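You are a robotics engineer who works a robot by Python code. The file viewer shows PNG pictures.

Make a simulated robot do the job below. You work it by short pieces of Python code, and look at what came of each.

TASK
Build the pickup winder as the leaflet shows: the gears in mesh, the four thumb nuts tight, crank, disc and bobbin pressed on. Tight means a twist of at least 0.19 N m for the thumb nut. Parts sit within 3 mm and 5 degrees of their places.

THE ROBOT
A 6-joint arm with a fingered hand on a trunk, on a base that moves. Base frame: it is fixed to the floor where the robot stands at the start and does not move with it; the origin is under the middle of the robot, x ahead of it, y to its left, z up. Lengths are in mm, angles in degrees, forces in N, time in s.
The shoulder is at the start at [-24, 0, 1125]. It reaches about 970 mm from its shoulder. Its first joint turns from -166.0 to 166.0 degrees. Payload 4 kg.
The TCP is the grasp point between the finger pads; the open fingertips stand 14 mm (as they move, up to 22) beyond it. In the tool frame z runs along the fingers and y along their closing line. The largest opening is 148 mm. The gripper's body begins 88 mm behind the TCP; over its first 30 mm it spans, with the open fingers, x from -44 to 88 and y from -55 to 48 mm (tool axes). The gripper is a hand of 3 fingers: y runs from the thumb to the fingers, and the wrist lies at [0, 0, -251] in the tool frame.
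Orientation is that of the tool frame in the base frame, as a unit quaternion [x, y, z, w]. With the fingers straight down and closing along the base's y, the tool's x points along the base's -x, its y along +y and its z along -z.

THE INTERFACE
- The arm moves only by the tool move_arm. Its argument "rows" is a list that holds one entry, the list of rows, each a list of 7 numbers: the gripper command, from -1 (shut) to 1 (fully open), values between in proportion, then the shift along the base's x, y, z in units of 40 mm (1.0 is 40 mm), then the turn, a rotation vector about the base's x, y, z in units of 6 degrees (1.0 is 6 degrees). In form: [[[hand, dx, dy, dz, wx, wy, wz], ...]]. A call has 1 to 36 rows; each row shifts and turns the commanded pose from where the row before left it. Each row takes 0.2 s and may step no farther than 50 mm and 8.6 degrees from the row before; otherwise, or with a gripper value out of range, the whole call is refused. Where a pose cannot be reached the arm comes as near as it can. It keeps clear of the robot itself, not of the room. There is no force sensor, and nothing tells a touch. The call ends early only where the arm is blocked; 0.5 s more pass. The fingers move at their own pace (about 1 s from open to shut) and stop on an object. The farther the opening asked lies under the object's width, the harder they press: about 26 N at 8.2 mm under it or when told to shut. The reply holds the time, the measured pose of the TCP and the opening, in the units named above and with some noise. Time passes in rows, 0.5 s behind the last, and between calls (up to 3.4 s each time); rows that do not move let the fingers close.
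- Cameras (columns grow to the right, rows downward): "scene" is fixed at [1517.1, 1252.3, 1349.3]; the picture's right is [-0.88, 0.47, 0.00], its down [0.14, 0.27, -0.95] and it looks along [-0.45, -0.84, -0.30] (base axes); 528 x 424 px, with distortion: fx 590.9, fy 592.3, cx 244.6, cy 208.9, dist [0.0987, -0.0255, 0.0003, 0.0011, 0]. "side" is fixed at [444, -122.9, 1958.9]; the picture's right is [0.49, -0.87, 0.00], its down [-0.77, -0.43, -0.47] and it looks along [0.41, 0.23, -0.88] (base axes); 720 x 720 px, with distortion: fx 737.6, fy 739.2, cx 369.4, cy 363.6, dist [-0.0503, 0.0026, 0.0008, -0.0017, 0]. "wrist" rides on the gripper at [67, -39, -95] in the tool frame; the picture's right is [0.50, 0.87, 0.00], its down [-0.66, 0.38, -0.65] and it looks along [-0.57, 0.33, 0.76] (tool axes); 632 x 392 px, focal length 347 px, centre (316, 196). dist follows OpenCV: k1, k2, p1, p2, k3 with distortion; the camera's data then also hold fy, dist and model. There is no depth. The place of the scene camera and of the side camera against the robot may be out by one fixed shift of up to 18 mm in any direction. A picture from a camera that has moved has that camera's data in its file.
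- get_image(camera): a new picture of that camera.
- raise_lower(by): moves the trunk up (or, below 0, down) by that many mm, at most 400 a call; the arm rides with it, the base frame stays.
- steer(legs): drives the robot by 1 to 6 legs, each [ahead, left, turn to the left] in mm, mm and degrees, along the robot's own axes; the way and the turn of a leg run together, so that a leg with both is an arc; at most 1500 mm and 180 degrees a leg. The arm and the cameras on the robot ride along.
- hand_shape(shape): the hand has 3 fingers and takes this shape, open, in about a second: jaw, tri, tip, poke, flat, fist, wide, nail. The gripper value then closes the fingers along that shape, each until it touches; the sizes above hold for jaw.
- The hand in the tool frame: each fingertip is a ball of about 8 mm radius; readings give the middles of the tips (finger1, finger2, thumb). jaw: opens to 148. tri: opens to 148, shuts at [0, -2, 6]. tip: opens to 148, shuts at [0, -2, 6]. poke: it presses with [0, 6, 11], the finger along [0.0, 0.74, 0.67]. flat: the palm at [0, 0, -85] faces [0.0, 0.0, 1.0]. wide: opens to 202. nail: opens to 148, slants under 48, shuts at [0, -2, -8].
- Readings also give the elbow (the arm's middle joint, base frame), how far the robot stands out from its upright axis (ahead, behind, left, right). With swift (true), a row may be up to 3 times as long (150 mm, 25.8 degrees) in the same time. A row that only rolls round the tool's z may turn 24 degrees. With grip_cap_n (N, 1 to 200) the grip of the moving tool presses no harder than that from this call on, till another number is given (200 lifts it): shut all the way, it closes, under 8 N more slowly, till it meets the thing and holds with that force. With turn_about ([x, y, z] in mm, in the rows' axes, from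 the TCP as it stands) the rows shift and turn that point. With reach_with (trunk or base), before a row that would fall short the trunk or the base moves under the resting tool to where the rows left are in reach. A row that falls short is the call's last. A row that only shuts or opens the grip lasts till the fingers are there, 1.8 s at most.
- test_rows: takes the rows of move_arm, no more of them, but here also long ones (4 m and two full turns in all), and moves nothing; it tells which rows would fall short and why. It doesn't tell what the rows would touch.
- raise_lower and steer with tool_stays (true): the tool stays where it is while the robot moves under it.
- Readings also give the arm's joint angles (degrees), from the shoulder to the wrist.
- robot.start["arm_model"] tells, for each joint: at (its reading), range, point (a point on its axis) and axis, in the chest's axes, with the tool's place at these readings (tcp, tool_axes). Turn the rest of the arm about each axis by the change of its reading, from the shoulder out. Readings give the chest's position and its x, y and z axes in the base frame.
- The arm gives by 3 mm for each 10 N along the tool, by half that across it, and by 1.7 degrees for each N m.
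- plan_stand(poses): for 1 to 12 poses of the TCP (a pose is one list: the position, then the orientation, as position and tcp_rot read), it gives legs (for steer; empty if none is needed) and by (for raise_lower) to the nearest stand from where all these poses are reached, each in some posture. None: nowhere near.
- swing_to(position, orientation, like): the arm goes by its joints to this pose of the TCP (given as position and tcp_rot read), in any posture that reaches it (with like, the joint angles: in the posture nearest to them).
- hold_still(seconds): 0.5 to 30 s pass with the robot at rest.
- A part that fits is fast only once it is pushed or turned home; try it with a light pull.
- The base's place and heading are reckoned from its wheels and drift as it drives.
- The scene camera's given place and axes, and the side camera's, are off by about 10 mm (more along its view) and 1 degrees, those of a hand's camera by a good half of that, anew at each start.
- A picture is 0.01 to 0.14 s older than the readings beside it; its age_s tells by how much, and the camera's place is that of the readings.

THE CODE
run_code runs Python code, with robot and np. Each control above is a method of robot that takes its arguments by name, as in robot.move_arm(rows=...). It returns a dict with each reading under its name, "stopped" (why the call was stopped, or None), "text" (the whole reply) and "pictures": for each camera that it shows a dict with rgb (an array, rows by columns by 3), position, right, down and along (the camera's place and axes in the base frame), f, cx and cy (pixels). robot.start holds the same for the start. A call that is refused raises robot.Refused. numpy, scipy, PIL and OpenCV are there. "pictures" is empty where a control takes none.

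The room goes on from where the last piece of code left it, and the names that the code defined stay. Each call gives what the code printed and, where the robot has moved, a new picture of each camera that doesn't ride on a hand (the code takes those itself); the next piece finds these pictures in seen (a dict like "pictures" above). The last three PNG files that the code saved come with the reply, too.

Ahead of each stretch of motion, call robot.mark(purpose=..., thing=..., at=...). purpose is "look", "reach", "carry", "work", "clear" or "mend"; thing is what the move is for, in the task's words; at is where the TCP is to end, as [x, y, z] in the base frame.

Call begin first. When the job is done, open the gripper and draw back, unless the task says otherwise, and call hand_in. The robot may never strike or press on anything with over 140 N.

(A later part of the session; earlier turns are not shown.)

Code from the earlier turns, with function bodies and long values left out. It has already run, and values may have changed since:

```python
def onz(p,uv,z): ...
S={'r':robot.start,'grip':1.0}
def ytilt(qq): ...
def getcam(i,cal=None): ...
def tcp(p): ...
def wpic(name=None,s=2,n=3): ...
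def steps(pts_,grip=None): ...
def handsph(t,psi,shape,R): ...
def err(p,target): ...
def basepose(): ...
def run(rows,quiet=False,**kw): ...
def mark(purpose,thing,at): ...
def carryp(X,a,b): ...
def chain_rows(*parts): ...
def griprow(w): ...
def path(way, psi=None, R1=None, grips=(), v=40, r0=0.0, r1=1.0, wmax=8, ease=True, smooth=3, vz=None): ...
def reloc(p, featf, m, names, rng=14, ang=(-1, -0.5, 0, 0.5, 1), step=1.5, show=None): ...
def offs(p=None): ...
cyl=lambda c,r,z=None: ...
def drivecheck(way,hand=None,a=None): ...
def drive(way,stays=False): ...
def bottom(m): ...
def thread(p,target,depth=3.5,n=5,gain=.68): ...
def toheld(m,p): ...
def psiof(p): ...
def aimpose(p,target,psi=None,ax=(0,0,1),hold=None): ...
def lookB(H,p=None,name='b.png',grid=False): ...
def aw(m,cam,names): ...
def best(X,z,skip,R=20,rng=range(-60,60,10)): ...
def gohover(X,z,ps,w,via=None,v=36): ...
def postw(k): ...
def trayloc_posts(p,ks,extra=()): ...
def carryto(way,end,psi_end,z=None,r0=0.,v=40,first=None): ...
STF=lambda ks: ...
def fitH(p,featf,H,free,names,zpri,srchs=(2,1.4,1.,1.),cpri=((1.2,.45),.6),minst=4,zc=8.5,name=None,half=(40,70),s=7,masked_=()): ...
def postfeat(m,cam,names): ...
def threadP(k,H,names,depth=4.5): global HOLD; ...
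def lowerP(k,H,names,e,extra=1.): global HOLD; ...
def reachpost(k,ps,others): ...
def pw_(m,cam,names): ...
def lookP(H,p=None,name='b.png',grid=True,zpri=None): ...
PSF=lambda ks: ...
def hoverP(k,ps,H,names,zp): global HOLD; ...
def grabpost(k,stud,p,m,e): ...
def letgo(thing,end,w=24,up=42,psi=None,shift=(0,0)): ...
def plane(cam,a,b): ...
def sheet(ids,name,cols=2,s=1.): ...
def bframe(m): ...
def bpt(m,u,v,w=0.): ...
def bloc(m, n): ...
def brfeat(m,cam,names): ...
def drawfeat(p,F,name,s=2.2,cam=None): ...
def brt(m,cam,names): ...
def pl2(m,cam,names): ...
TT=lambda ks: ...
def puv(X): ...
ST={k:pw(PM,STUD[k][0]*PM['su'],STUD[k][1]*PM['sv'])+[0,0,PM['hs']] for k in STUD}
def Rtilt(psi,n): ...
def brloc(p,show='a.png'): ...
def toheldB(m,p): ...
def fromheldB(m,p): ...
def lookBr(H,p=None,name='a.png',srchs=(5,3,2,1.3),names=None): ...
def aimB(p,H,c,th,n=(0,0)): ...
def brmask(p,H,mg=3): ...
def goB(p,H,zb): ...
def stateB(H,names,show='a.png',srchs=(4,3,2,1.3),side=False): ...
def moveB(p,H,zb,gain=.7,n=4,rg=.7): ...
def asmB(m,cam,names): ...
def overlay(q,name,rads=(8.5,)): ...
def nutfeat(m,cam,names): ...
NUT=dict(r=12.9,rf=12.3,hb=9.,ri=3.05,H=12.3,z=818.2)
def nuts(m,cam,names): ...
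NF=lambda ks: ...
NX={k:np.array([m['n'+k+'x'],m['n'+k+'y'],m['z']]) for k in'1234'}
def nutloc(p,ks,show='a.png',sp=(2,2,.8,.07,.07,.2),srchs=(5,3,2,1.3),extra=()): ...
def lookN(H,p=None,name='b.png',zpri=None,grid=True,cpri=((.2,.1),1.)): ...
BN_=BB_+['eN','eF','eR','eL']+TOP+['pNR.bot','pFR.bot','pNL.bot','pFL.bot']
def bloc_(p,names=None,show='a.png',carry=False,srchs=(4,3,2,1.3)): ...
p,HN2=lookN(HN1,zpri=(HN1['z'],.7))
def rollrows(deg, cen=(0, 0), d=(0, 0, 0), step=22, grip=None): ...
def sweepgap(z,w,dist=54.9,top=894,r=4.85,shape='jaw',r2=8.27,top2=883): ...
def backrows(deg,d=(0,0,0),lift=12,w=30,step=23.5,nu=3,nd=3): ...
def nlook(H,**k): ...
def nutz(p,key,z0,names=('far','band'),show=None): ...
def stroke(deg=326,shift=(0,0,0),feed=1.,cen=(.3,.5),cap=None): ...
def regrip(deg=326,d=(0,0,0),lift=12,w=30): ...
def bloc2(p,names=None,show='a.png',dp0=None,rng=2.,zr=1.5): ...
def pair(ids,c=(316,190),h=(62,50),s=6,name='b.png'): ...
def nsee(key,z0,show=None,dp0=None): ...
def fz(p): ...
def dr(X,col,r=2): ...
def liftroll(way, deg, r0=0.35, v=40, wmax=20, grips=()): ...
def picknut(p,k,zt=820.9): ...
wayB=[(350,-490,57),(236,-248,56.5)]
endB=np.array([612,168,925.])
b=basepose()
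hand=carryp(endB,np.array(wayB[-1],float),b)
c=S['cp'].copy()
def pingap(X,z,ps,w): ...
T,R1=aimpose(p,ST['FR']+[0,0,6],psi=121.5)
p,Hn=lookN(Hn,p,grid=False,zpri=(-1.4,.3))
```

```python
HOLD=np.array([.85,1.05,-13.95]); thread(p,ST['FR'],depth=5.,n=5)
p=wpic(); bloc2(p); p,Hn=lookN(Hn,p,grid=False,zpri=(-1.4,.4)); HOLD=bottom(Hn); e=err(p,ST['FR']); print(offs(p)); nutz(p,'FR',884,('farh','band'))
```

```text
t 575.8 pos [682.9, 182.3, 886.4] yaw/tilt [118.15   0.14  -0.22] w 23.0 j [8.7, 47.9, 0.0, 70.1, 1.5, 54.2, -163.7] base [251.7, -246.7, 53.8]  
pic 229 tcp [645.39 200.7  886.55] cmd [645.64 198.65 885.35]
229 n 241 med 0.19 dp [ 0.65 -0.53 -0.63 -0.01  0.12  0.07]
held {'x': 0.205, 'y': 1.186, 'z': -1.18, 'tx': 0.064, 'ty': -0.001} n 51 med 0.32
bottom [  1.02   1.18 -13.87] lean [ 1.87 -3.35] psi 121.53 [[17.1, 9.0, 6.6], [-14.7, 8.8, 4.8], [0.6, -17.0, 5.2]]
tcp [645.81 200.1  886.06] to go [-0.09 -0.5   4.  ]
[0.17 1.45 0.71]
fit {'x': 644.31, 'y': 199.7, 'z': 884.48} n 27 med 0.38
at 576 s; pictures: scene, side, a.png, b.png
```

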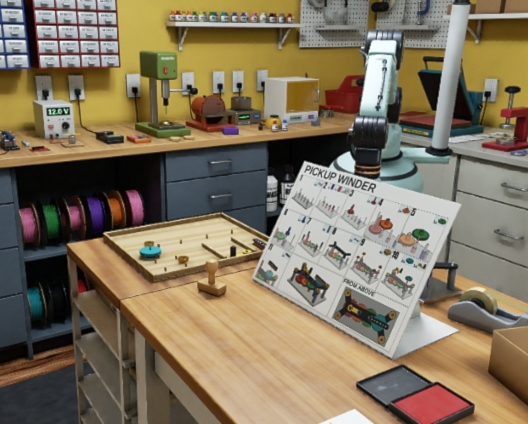

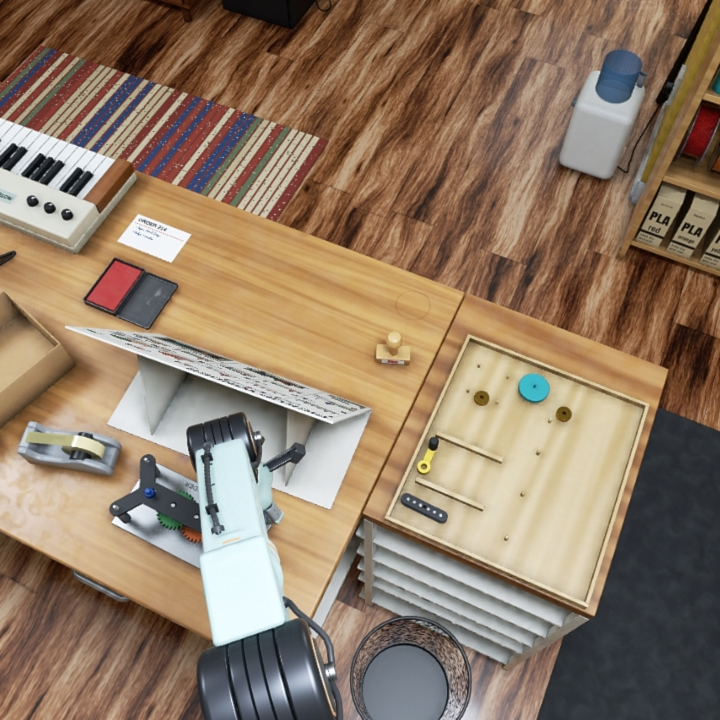

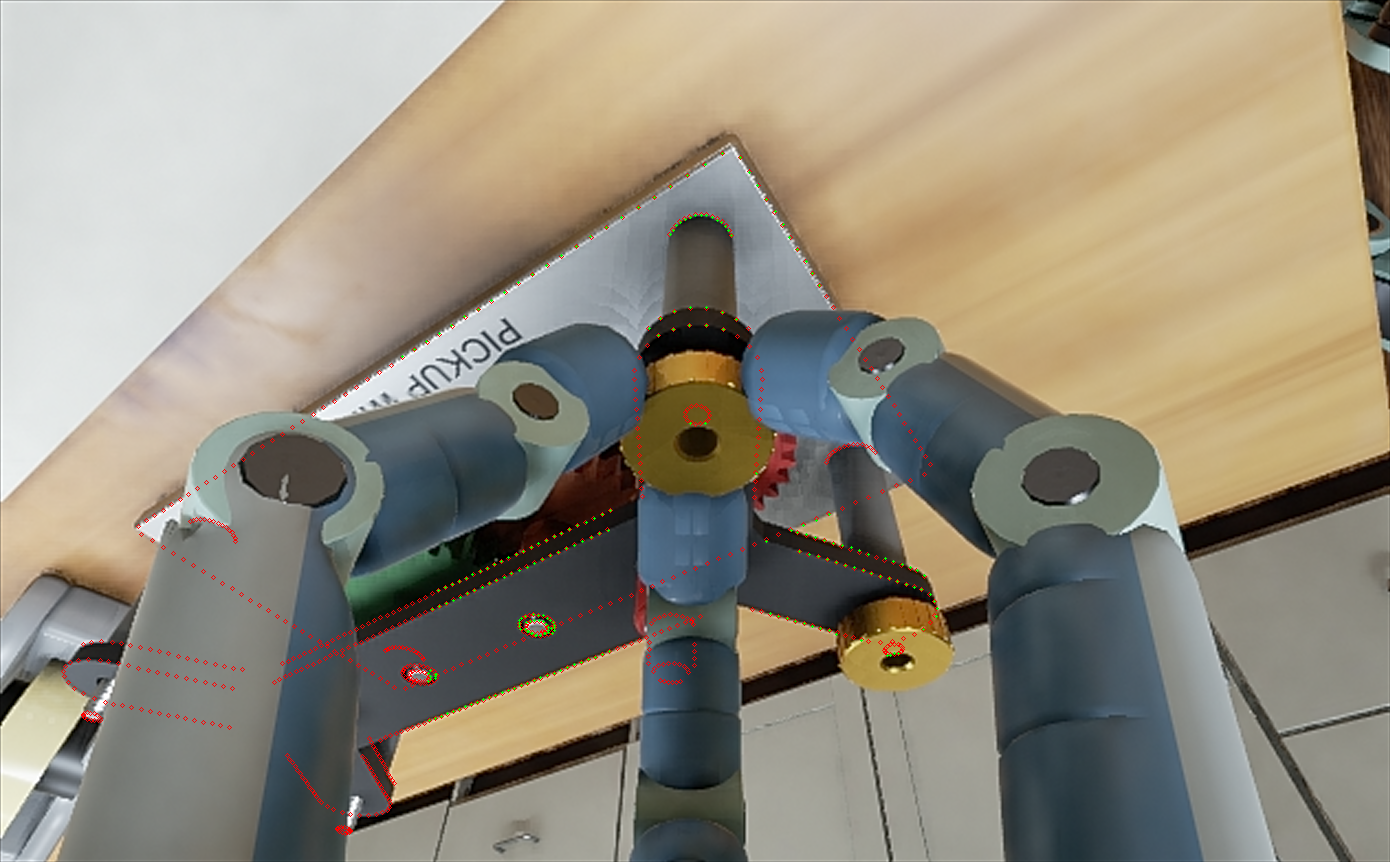

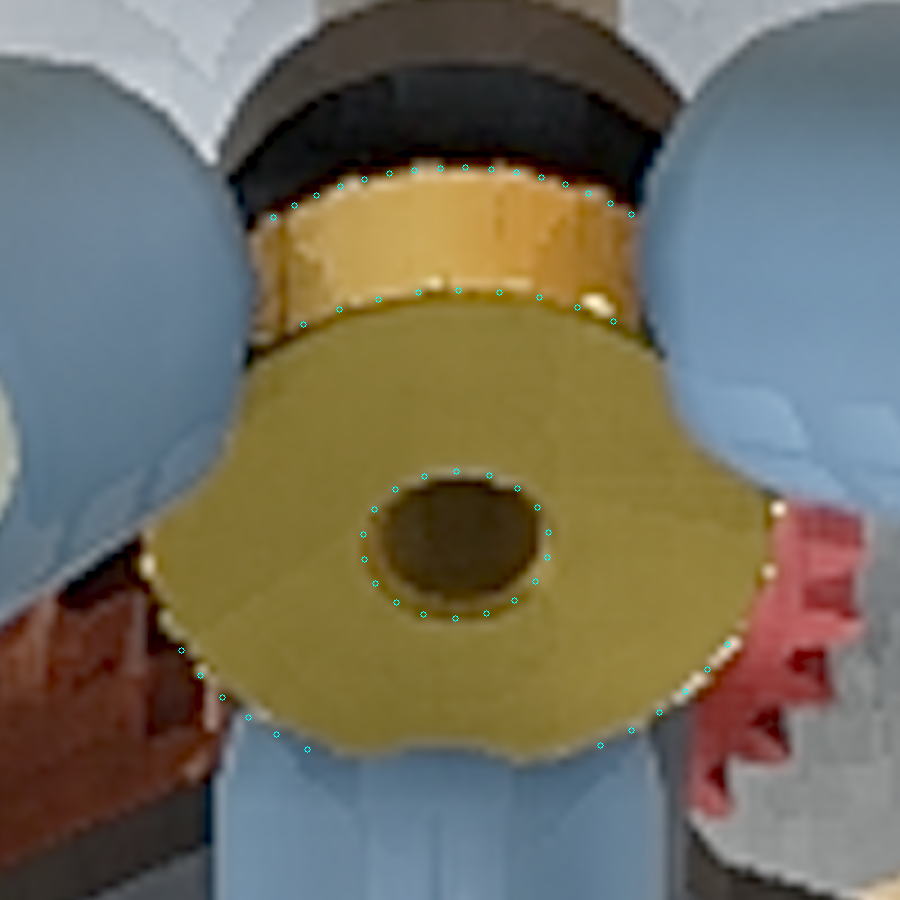

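```python
cam=getcam(227); tip=onz(cam,(262/2.2,96/2.2),806); b2=onz(cam,(0,22/2.2),806); print(tip,b2)
d=(b2-tip); d[2]=0; d/=np.linalg.norm(d); n=np.cross(d,[0,0,1])
def rayplane(cam,uv,P0,n):
    A=onz(cam,uv,700.); C=cam['position']; return C+(A-C)*((P0-C)@n/((A-C)@n))
E=rayplane(cam,(0,180/2.2),tip,n); E1=rayplane(cam,(131/2.2,140/2.2),tip,n); print(E,E1,'slope',((E-tip)@d)/(E[2]-806))
sl=((E-tip)@d)/(E[2]-806)
for z in (975,985,1000): G_=tip+d*sl*(z-806); print(z,G_[:2].round(),np.linalg.norm(G_[:2]-ST['FR'][:2]).round(1),np.degrees(np.arctan2(*(G_[:2]-ST['FR'][:2])[::-1])).round())
```

```text
[719.46 196.92 806.  ] [781.12 206.2  806.  ]
[738.8  199.83 875.58] [730.23 198.54 847.23] slope 0.2809649819932933
975 [766. 204.] 122.3 2.0
985 [769. 204.] 125.1 2.0
1000 [773. 205.] 129.3 2.0
at 576 s; pictures: none, as the robot has not moved
```

```python
mark('work','thumb nut',[644.2,199.9,882])
run(chain_rows(lambda:rollrows(-24,cen=(.5,.9),d=(0,-.2,-1.2),step=12),lambda:rollrows(-306,cen=(.5,.8),d=(0,0,-1.3),step=23.5)),swift=True)
p,zn=nsee('FR',882.9,show='b.png'); fz(p)
```

```text
t 579.5 pos [681.9, 180.2, 884.5] yaw/tilt [148.06   0.02  -0.36] w 23.0 j [8.6, 48.1, 0.0, 70.1, 1.2, 54.2, 166.6] base [251.7, -246.7, 53.8]  
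pic 230 tcp [644.77 199.68 884.8 ] cmd [645.53 198.88 882.85]
230 n 153 med 0.19 dp [ 1.15  0.59 -0.87 -0.11  0.1   0.06]
fit {'x': 644.24, 'y': 199.7, 'z': 882.74} n 28 med 0.28
nut top 882.74 tcp-stud [1.53 0.16 1.32] offs [0.19 1.18 1.22] psi lag -0.03 cmd psi 151.48 [[16.9, 8.8, 4.6], [-16.2, 8.0, 4.8], [0.6, -17.0, 5.2]]
finger az [27.5, 153.7, -88.0] R [19.1, 18.1, 17.0] lag by reading 0.01
at 579 s; pictures: scene, side, a.png, b.png
```

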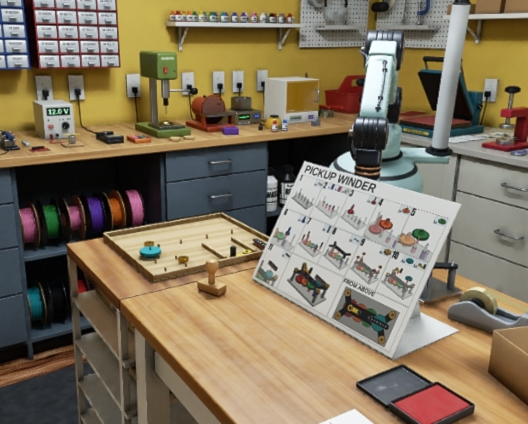

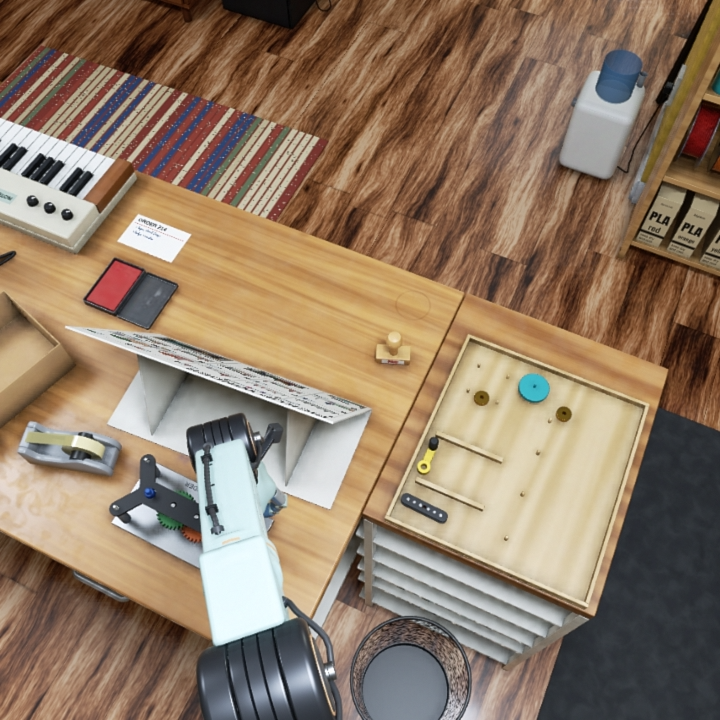

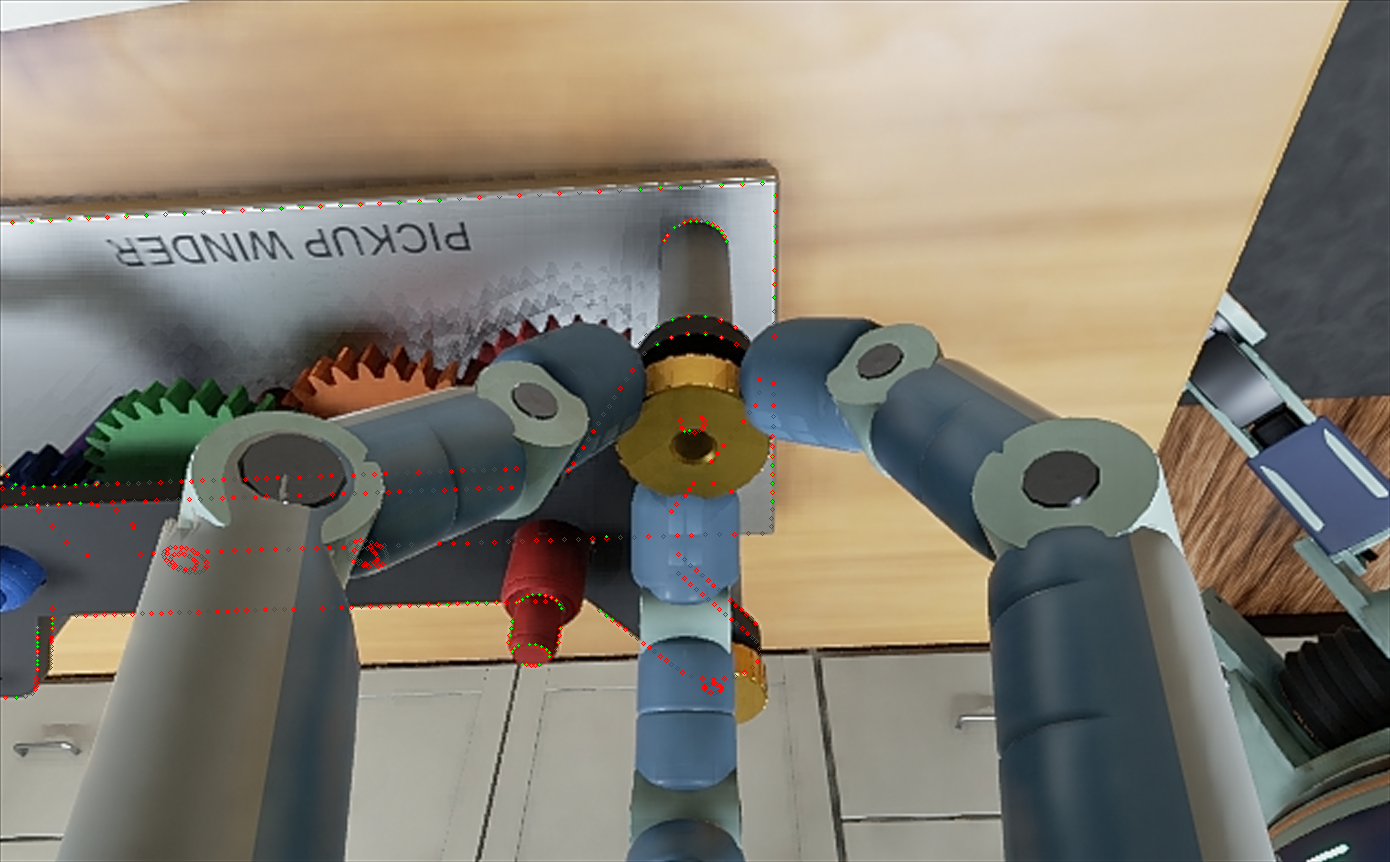

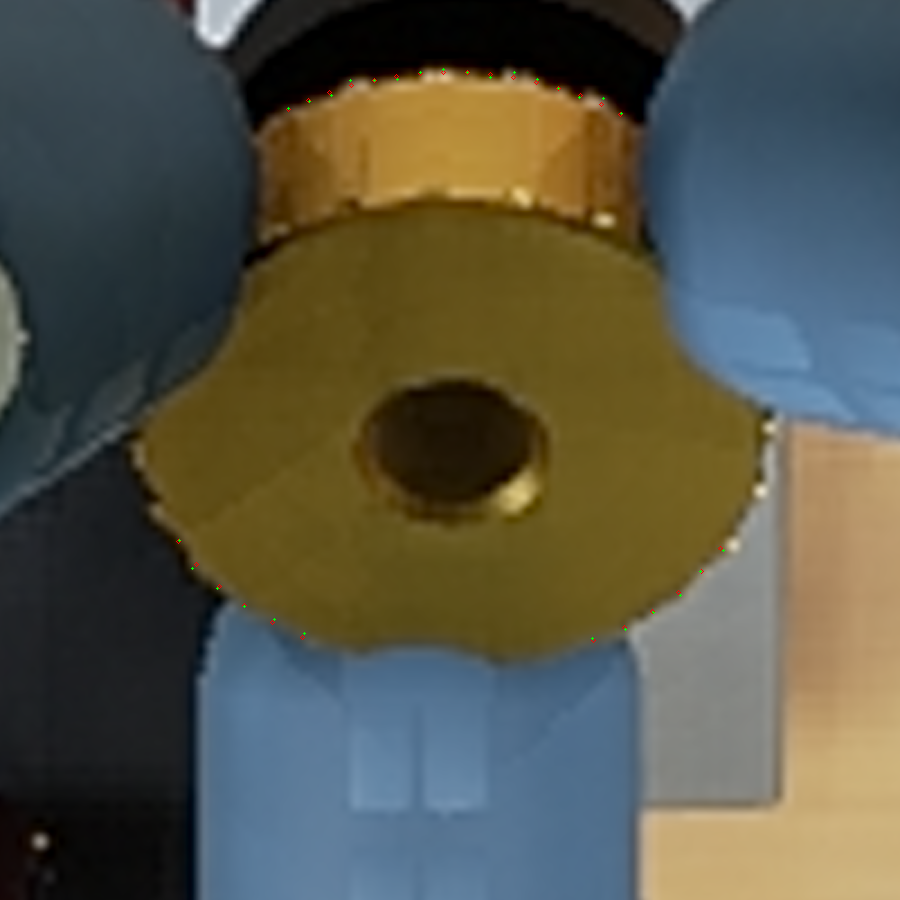

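```python
regrip(310,d=(-1.1,0,2.3)); stroke(310,feed=.86,cap=10)
p,zn=nsee('FR',882.); i1=p['id']; t=tcp(p)[0]; d=np.clip(np.r_[ST['FR'][:2]+[.4,.1]-t[:2],zn+2.3-t[2]]*.6,-1,1); print(d)
regrip(310,d=d); stroke(310,feed=.86)
p,zn=nsee('FR',881.1); pair([i1,p['id']],h=(45,42),s=9)
```

```text
t 583.4 pos [680.4, 180.9, 885.1] yaw/tilt [98.35 -0.07 -0.09] w 30.4 j [8.5, 48.0, 0.0, 70.1, 1.2, 54.4, -143.8] base [251.7, -246.7, 53.8]  
t 587.6 pos [681.4, 180.8, 884.4] yaw/tilt [148.2    0.36   0.02] w 21.4 j [8.6, 47.8, 0.0, 70.6, 1.6, 53.8, 165.9] base [251.7, -246.6, 53.8]  
pic 231 tcp [643.98 199.89 884.77] cmd [644.39 199.37 884.29]
231 n 158 med 0.21 dp [ 0.85  0.31 -0.19 -0.1  -0.    0.05]
fit {'x': 644.3, 'y': 199.82, 'z': 882.17} n 28 med 0.19
nut top 882.17 tcp-stud [0.63 0.11 2.4 ] offs [0.44 0.64 0.29] psi lag 0.33 cmd psi 151.48 [[15.5, 10.5, 4.6], [-15.3, 9.4, 4.8], [0.5, -18.0, 5.6]]
[-0.14 -0.01 -0.06]
t 592.3 pos [680.9, 180.9, 884.1] yaw/tilt [97.87 -0.   -0.  ] w 29.6 j [8.6, 48.1, 0.0, 70.0, 1.5, 54.4, -143.4] base [251.7, -246.7, 53.8]  
t 596.4 pos [682.1, 181.1, 882.2] yaw/tilt [148.2    0.03   0.11] w 23.0 j [8.5, 48.2, 0.0, 70.2, 1.4, 54.1, 166.4] base [251.7, -246.6, 53.8]  
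pic 232 tcp [643.47 200.03 882.98] cmd [644.2  199.86 883.37]
232 n 145 med 0.21 dp [ 1.37  0.05 -0.08 -0.09  0.02 -0.01]
fit {'x': 644.24, 'y': 199.72, 'z': 881.08} n 28 med 0.27
nut top 881.08 tcp-stud [0.61 0.13 1.85] offs [ 0.6   0.17 -0.44] psi lag 0.04 cmd psi 151.48 [[16.0, 9.1, 5.2], [-14.6, 8.7, 4.7], [0.2, -18.9, 4.6]]
at 596 s; pictures: scene, side, a.png, b.png
```

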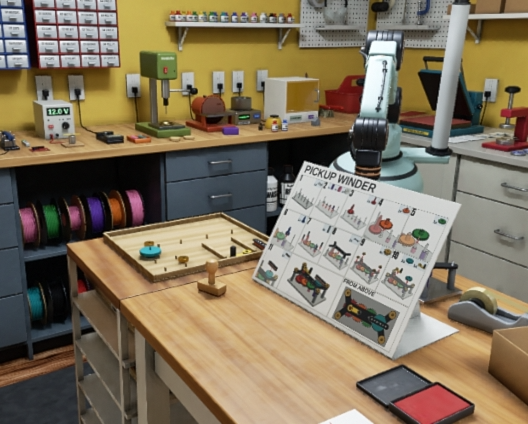

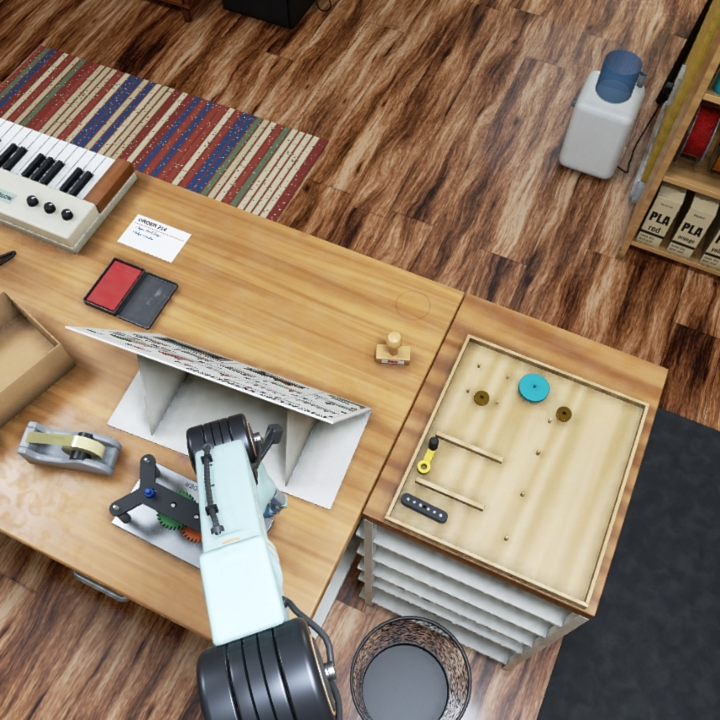

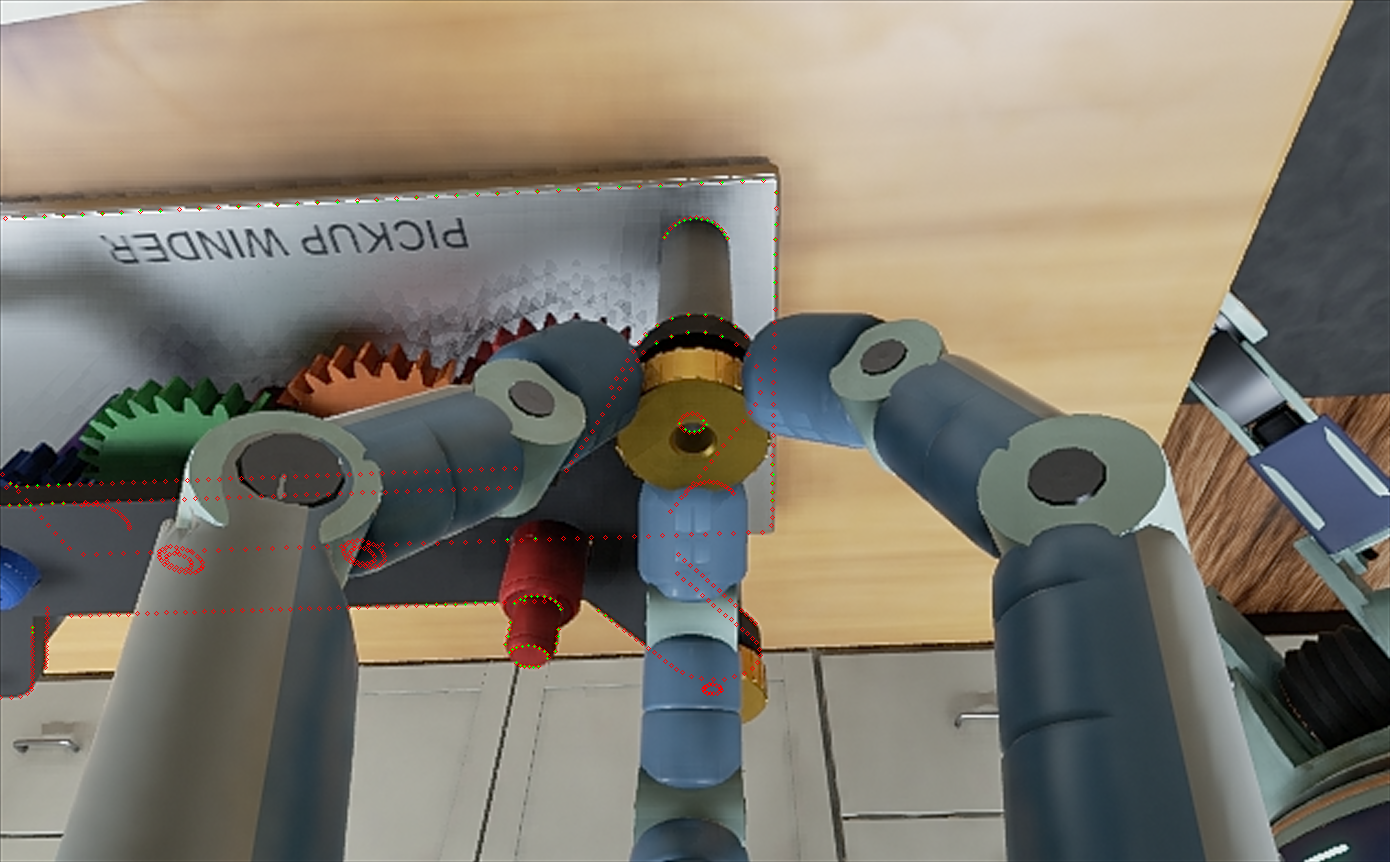

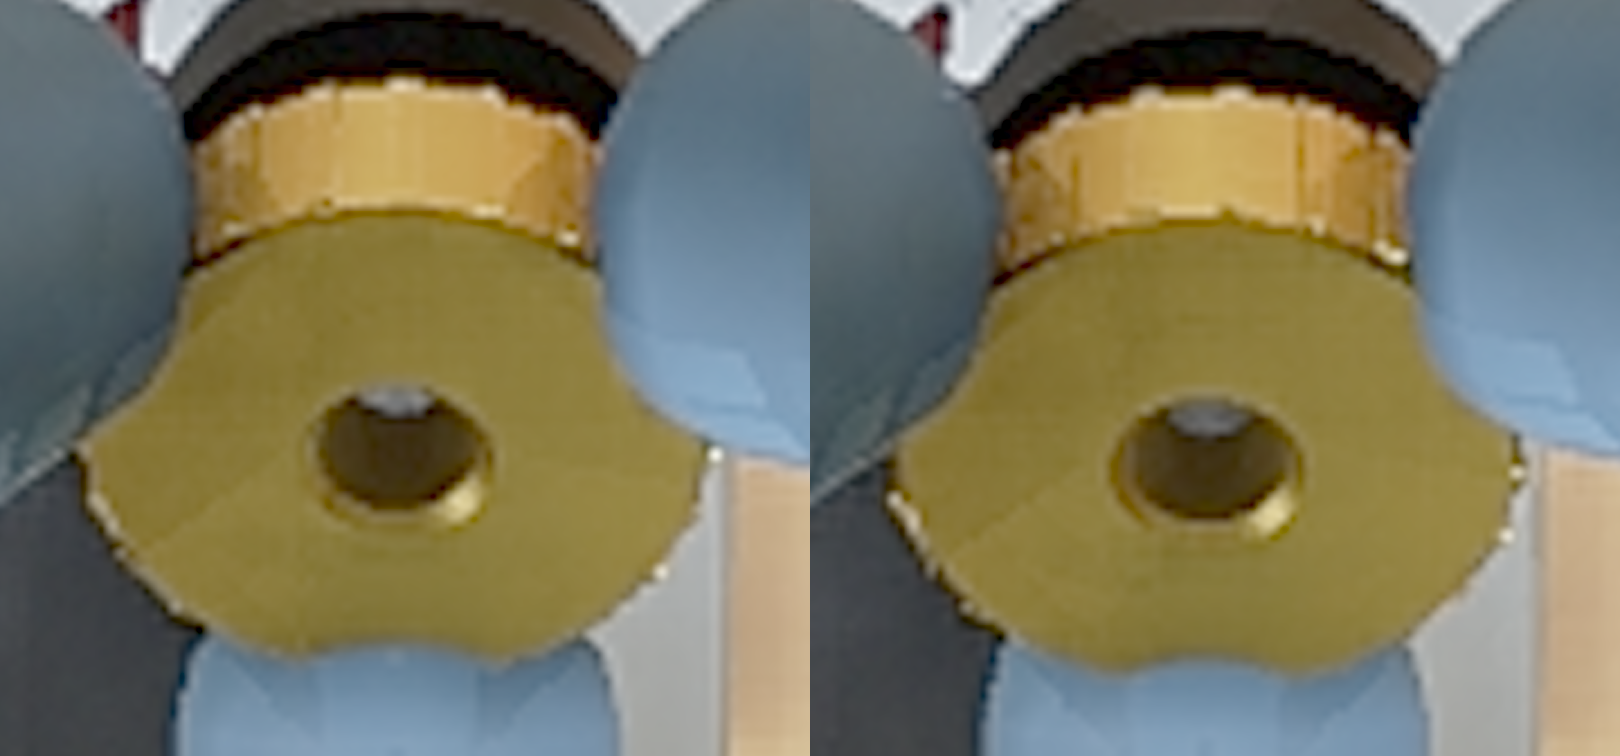

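```python
regrip(310,d=(-.1,0,.6)); stroke(310,feed=.7)
p,zn=nsee('FR',880.3); i1=p['id']; t=tcp(p)[0]; d=np.clip(np.r_[ST['FR'][:2]+[.4,.1]-t[:2],882.9-t[2]]*.7,-1,1); print(d)
regrip(310,d=d); stroke(125,feed=.2,cap=14)
p,zn=nsee('FR',879.9); fz(p); pair([i1,p['id']],h=(45,42),s=9)
```

```text
t 600.3 pos [682.4, 181.0, 882.7] yaw/tilt [98.11 -0.1   0.24] w 31.0 j [8.6, 48.4, 0.0, 69.6, 1.5, 54.8, -143.7] base [251.7, -246.7, 53.8]  
t 604.0 pos [682.4, 181.5, 881.9] yaw/tilt [147.73   0.11  -0.03] w 22.3 j [8.6, 48.3, 0.0, 70.1, 1.5, 54.0, 166.6] base [251.6, -246.7, 53.8]  
pic 233 tcp [644.08 200.33 882.63] cmd [644.05 200.35 883.27]
233 n 170 med 0.21 dp [ 1.02  0.31 -0.11 -0.03  0.05  0.06]
fit {'x': 644.26, 'y': 199.79, 'z': 880.37} n 28 med 0.20
nut top 880.37 tcp-stud [0.8  0.65 2.21] offs [ 0.94  0.21 -0.68] psi lag -0.16 cmd psi 151.48 [[17.0, 9.1, 3.8], [-14.1, 10.2, 5.0], [0.0, -17.0, 5.4]]
[-0.28 -0.39  0.22]
t 608.1 pos [681.0, 181.3, 885.5] yaw/tilt [98.28 -0.17  0.15] w 30.6 j [8.5, 48.1, 0.0, 69.9, 1.3, 54.6, -143.7] base [251.7, -246.7, 53.8]  
t 610.2 pos [682.0, 181.7, 884.7] yaw/tilt [-27.29   0.17  -0.28] w 22.8 j [8.5, 48.1, 0.0, 70.1, 1.2, 54.1, -17.9] base [251.7, -246.7, 53.7]  
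pic 234 tcp [644.56 200.74 884.7 ] cmd [642.75 199.82 883.29]
234 n 207 med 0.23 dp [-1.29  0.5  -0.75 -0.13 -0.04  0.14]
fit {'x': 644.25, 'y': 199.65, 'z': 880.02} n 27 med 0.27
nut top 880.02 tcp-stud [-0.89  1.26  3.98] offs [0.56 1.35 0.72] psi lag -0.33 cmd psi -23.52 [[14.4, 8.1, 5.1], [-15.6, 8.2, 6.0], [0.2, -18.9, 5.1]]
finger az [29.4, 152.3, -89.4] R [16.5, 17.6, 18.9] lag by reading -0.34
at 610 s; pictures: scene, side, a.png, b.png
```

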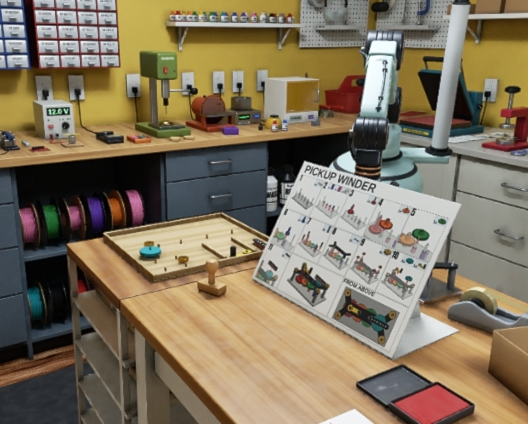

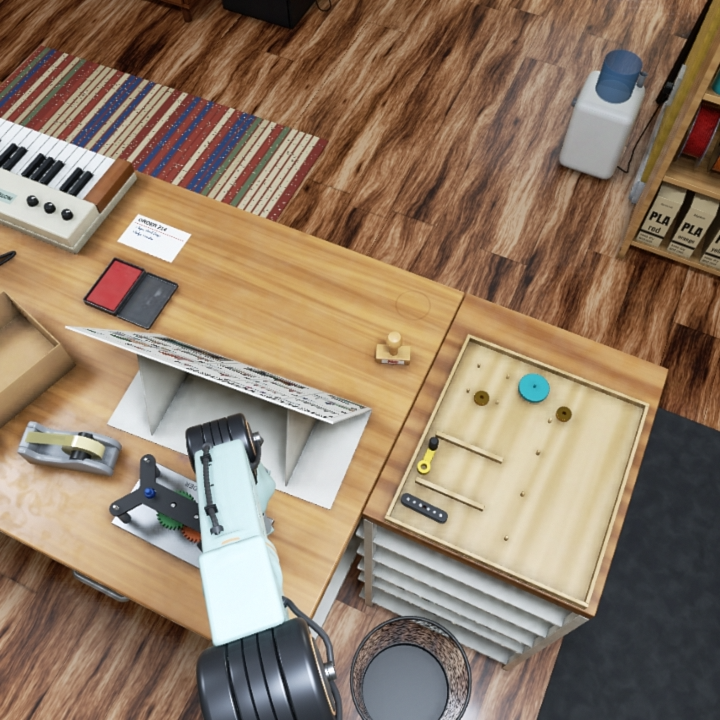

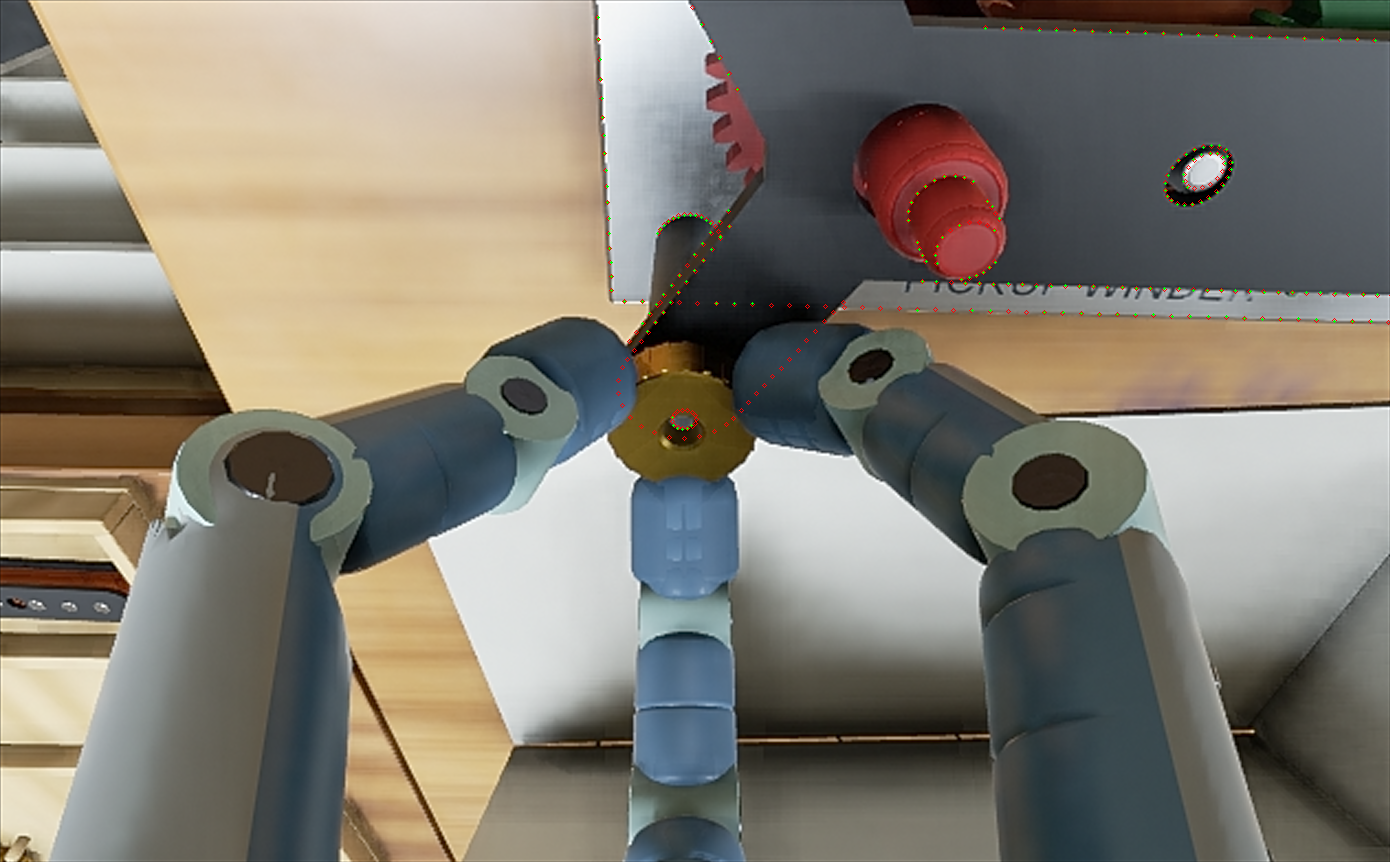

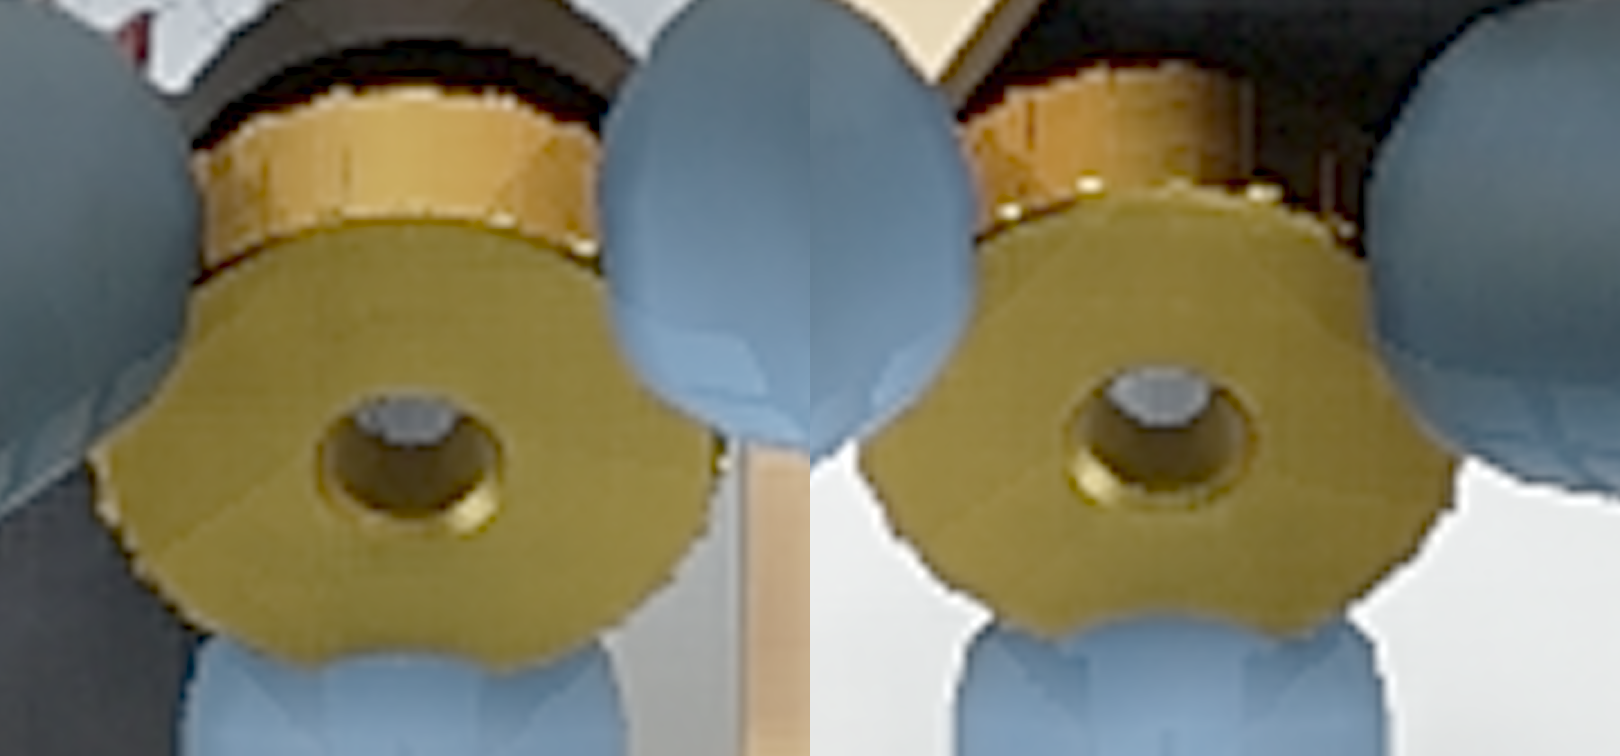

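```python
def tstep(key,deg,d=(0,0,0),first=False,step=7.5):
    run(rollrows(-deg,cen=(.3,.2),d=d,step=step),quiet=True,**({'grip_cap_n':200} if first else {})); p=wpic(); bloc2(p,show=None); t=tcp(p)[0]
    print('  j7',p['r']['joint angles'][-1],'tcp-stud',(t-[*ST[key][:2],879.7]).round(2),'pic lag %.2f'%((psiof(p)-ytilt(S['cR'].as_quat())[0]+180)%360-180),end=' '); fz(p); return p
i0=p['id']
p=tstep('FR',45,d=(.3,-.6,-1.6),first=True)
p=tstep('FR',22.5)
p=tstep('FR',22.5)
pair(range(i0,i0+4),h=(45,42),s=9)
```

```text
pic 235 tcp [643.86 199.77 882.45] cmd [643.11 199.49 881.69]
235 n 112 med 0.31 dp [ 0.57  0.81  0.11 -0.07  0.1  -0.2 ]
  j7 26.5 tcp-stud [-0.16  0.37  2.83] pic lag -0.37 finger az [32.2, 151.1, -90.0] R [17.3, 17.4, 17.1] lag by reading -0.23
pic 236 tcp [644.13 199.32 882.47] cmd [643.21 199.58 881.69]
236 n 152 med 0.21 dp [ 0.01  0.79  0.69  0.02 -0.06  0.01]
  j7 49.3 tcp-stud [0.   0.26 3.47] pic lag -0.27 finger az [29.5, 151.1, -90.7] R [16.7, 17.4, 17.6] lag by reading -0.17
pic 237 tcp [643.93 199.34 883.36] cmd [643.34 199.63 881.69]
237 n 151 med 0.22 dp [0.53 0.76 0.05 0.07 0.03 0.01]
  j7 71.5 tcp-stud [0.17 0.34 3.6 ] pic lag -0.13 finger az [32.1, 151.1, -90.7] R [16.8, 17.4, 17.6] lag by reading -0.12
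at 613 s; pictures: scene, side, b.png
```

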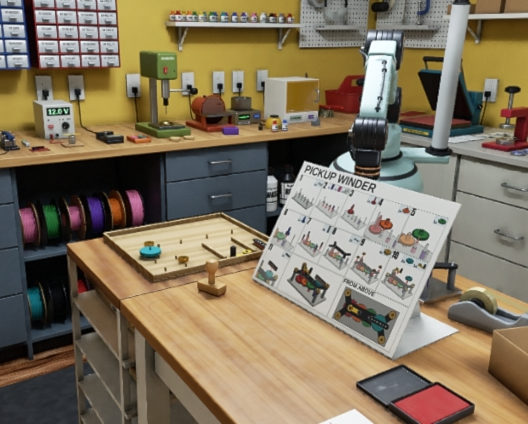

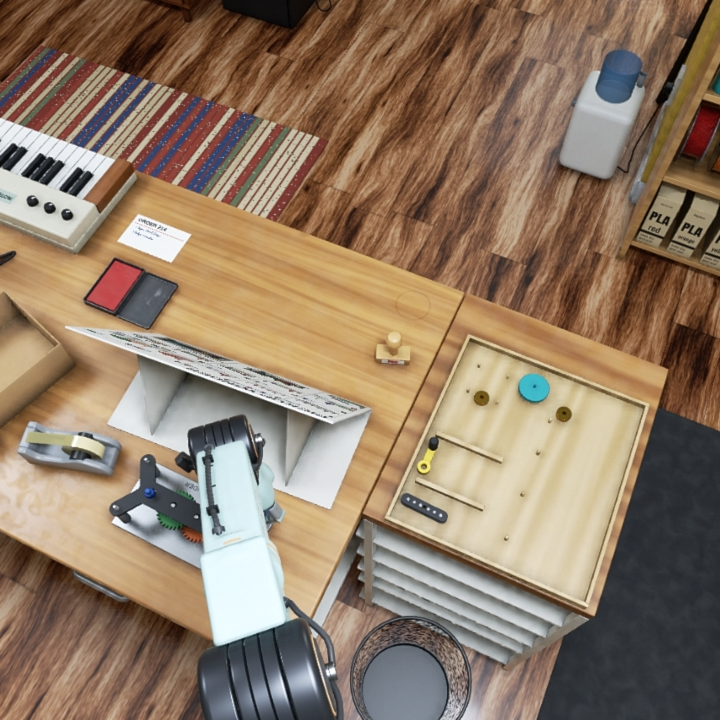

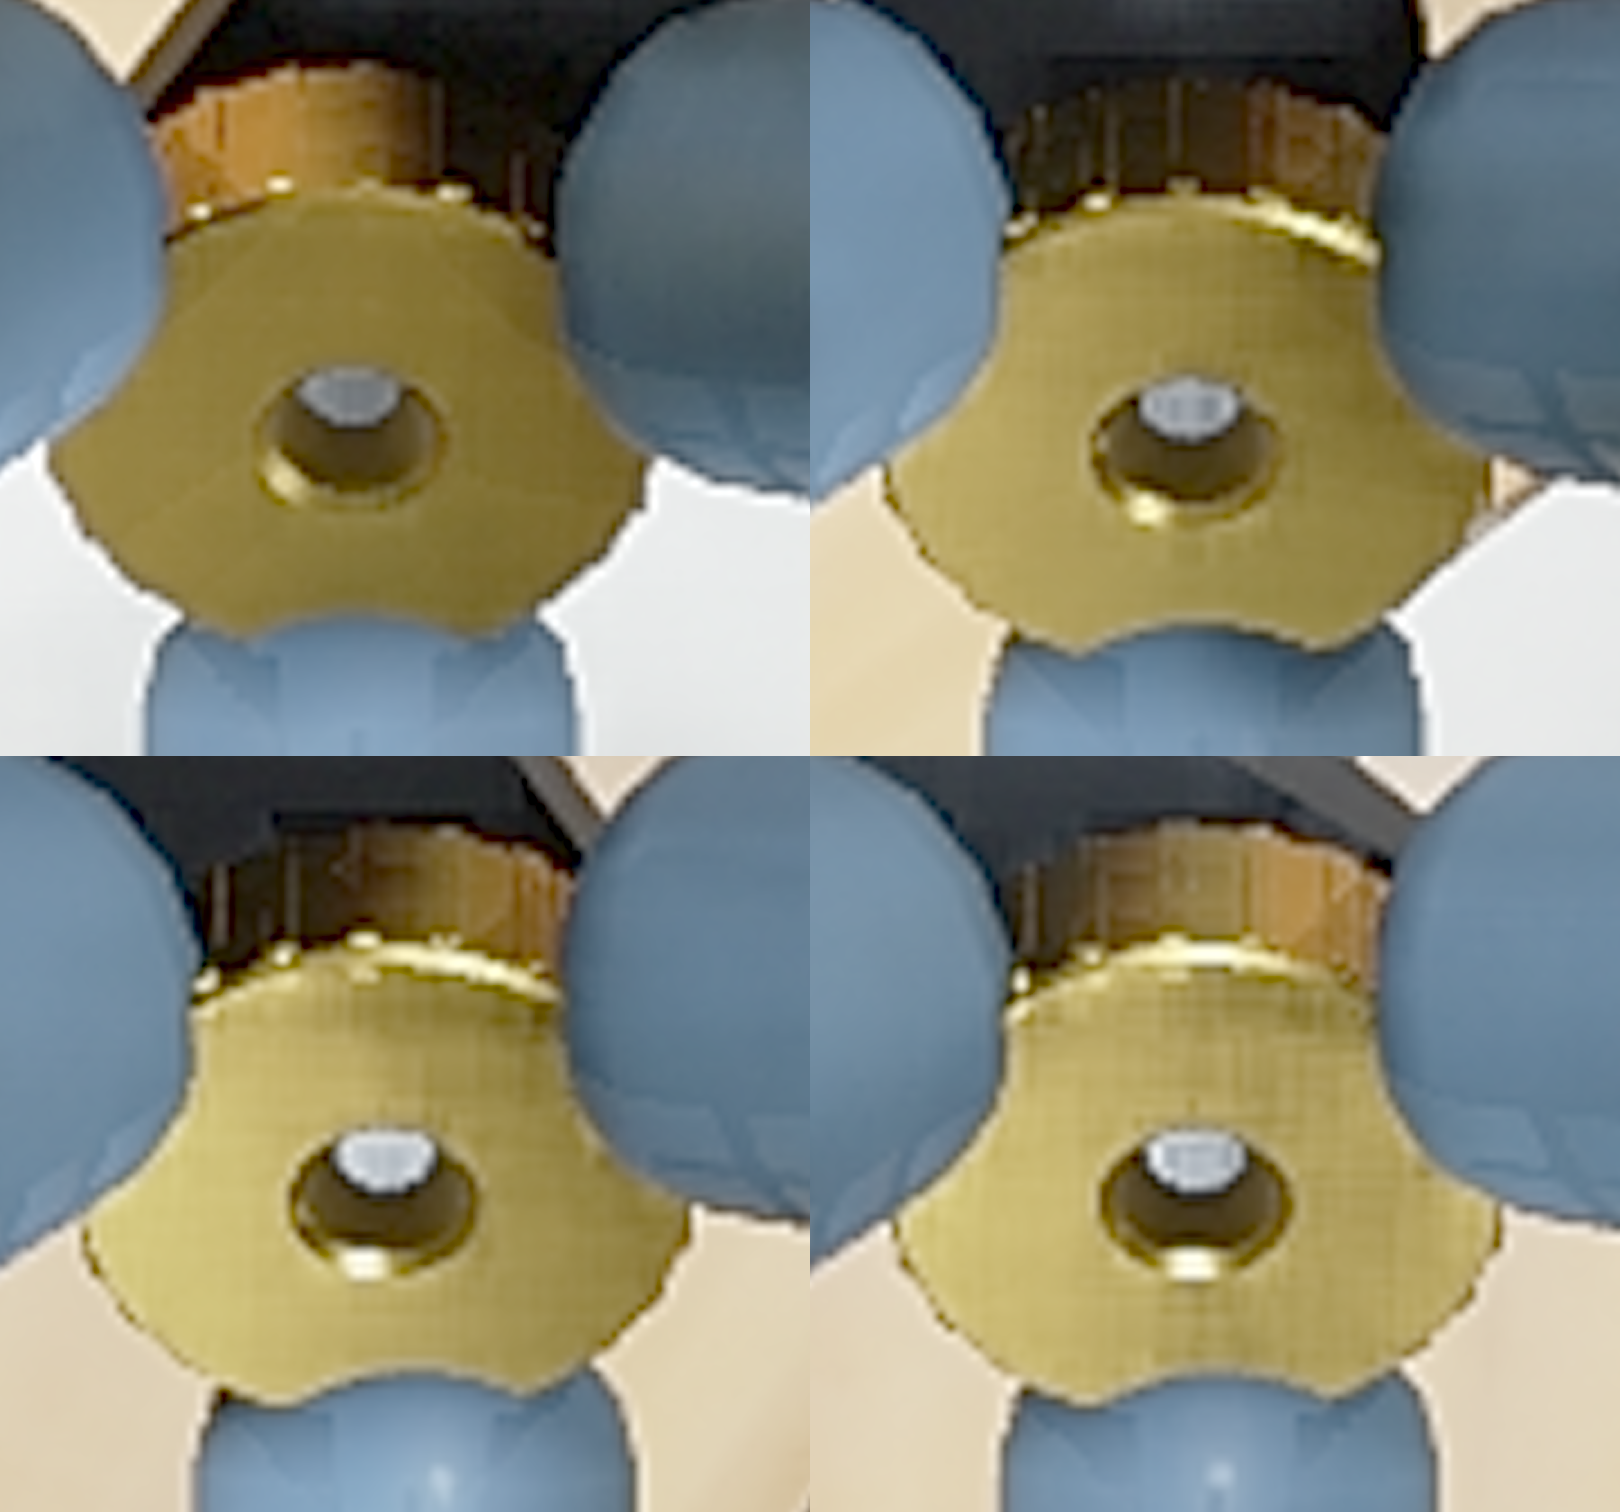

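```python
i0=p['id']
p=tstep('FR',37.5,d=(0,0,-.5))
p=tstep('FR',22.5)
pair(range(i0,i0+3),h=(45,42),s=9)
```

```text
pic 238 tcp [643.23 199.31 882.57] cmd [643.57 199.6  881.19]
238 n 152 med 0.21 dp [ 1.4   0.71  0.23 -0.01  0.08  0.04]
  j7 108.9 tcp-stud [0.3  0.15 3.18] pic lag 0.15 finger az [26.6, 151.1, -90.7] R [17.4, 17.4, 17.6] lag by reading -0.01
pic 239 tcp [643.04 199.75 882.74] cmd [643.68 199.51 881.19]
239 n 193 med 0.22 dp [1.21 0.01 0.01 0.04 0.03 0.04]
  j7 131.4 tcp-stud [ 0.03 -0.05  3.04] pic lag 0.09 finger az [26.6, 143.8, -90.7] R [17.4, 17.1, 17.6] lag by reading 0.04
at 616 s; pictures: scene, side, b.png
```

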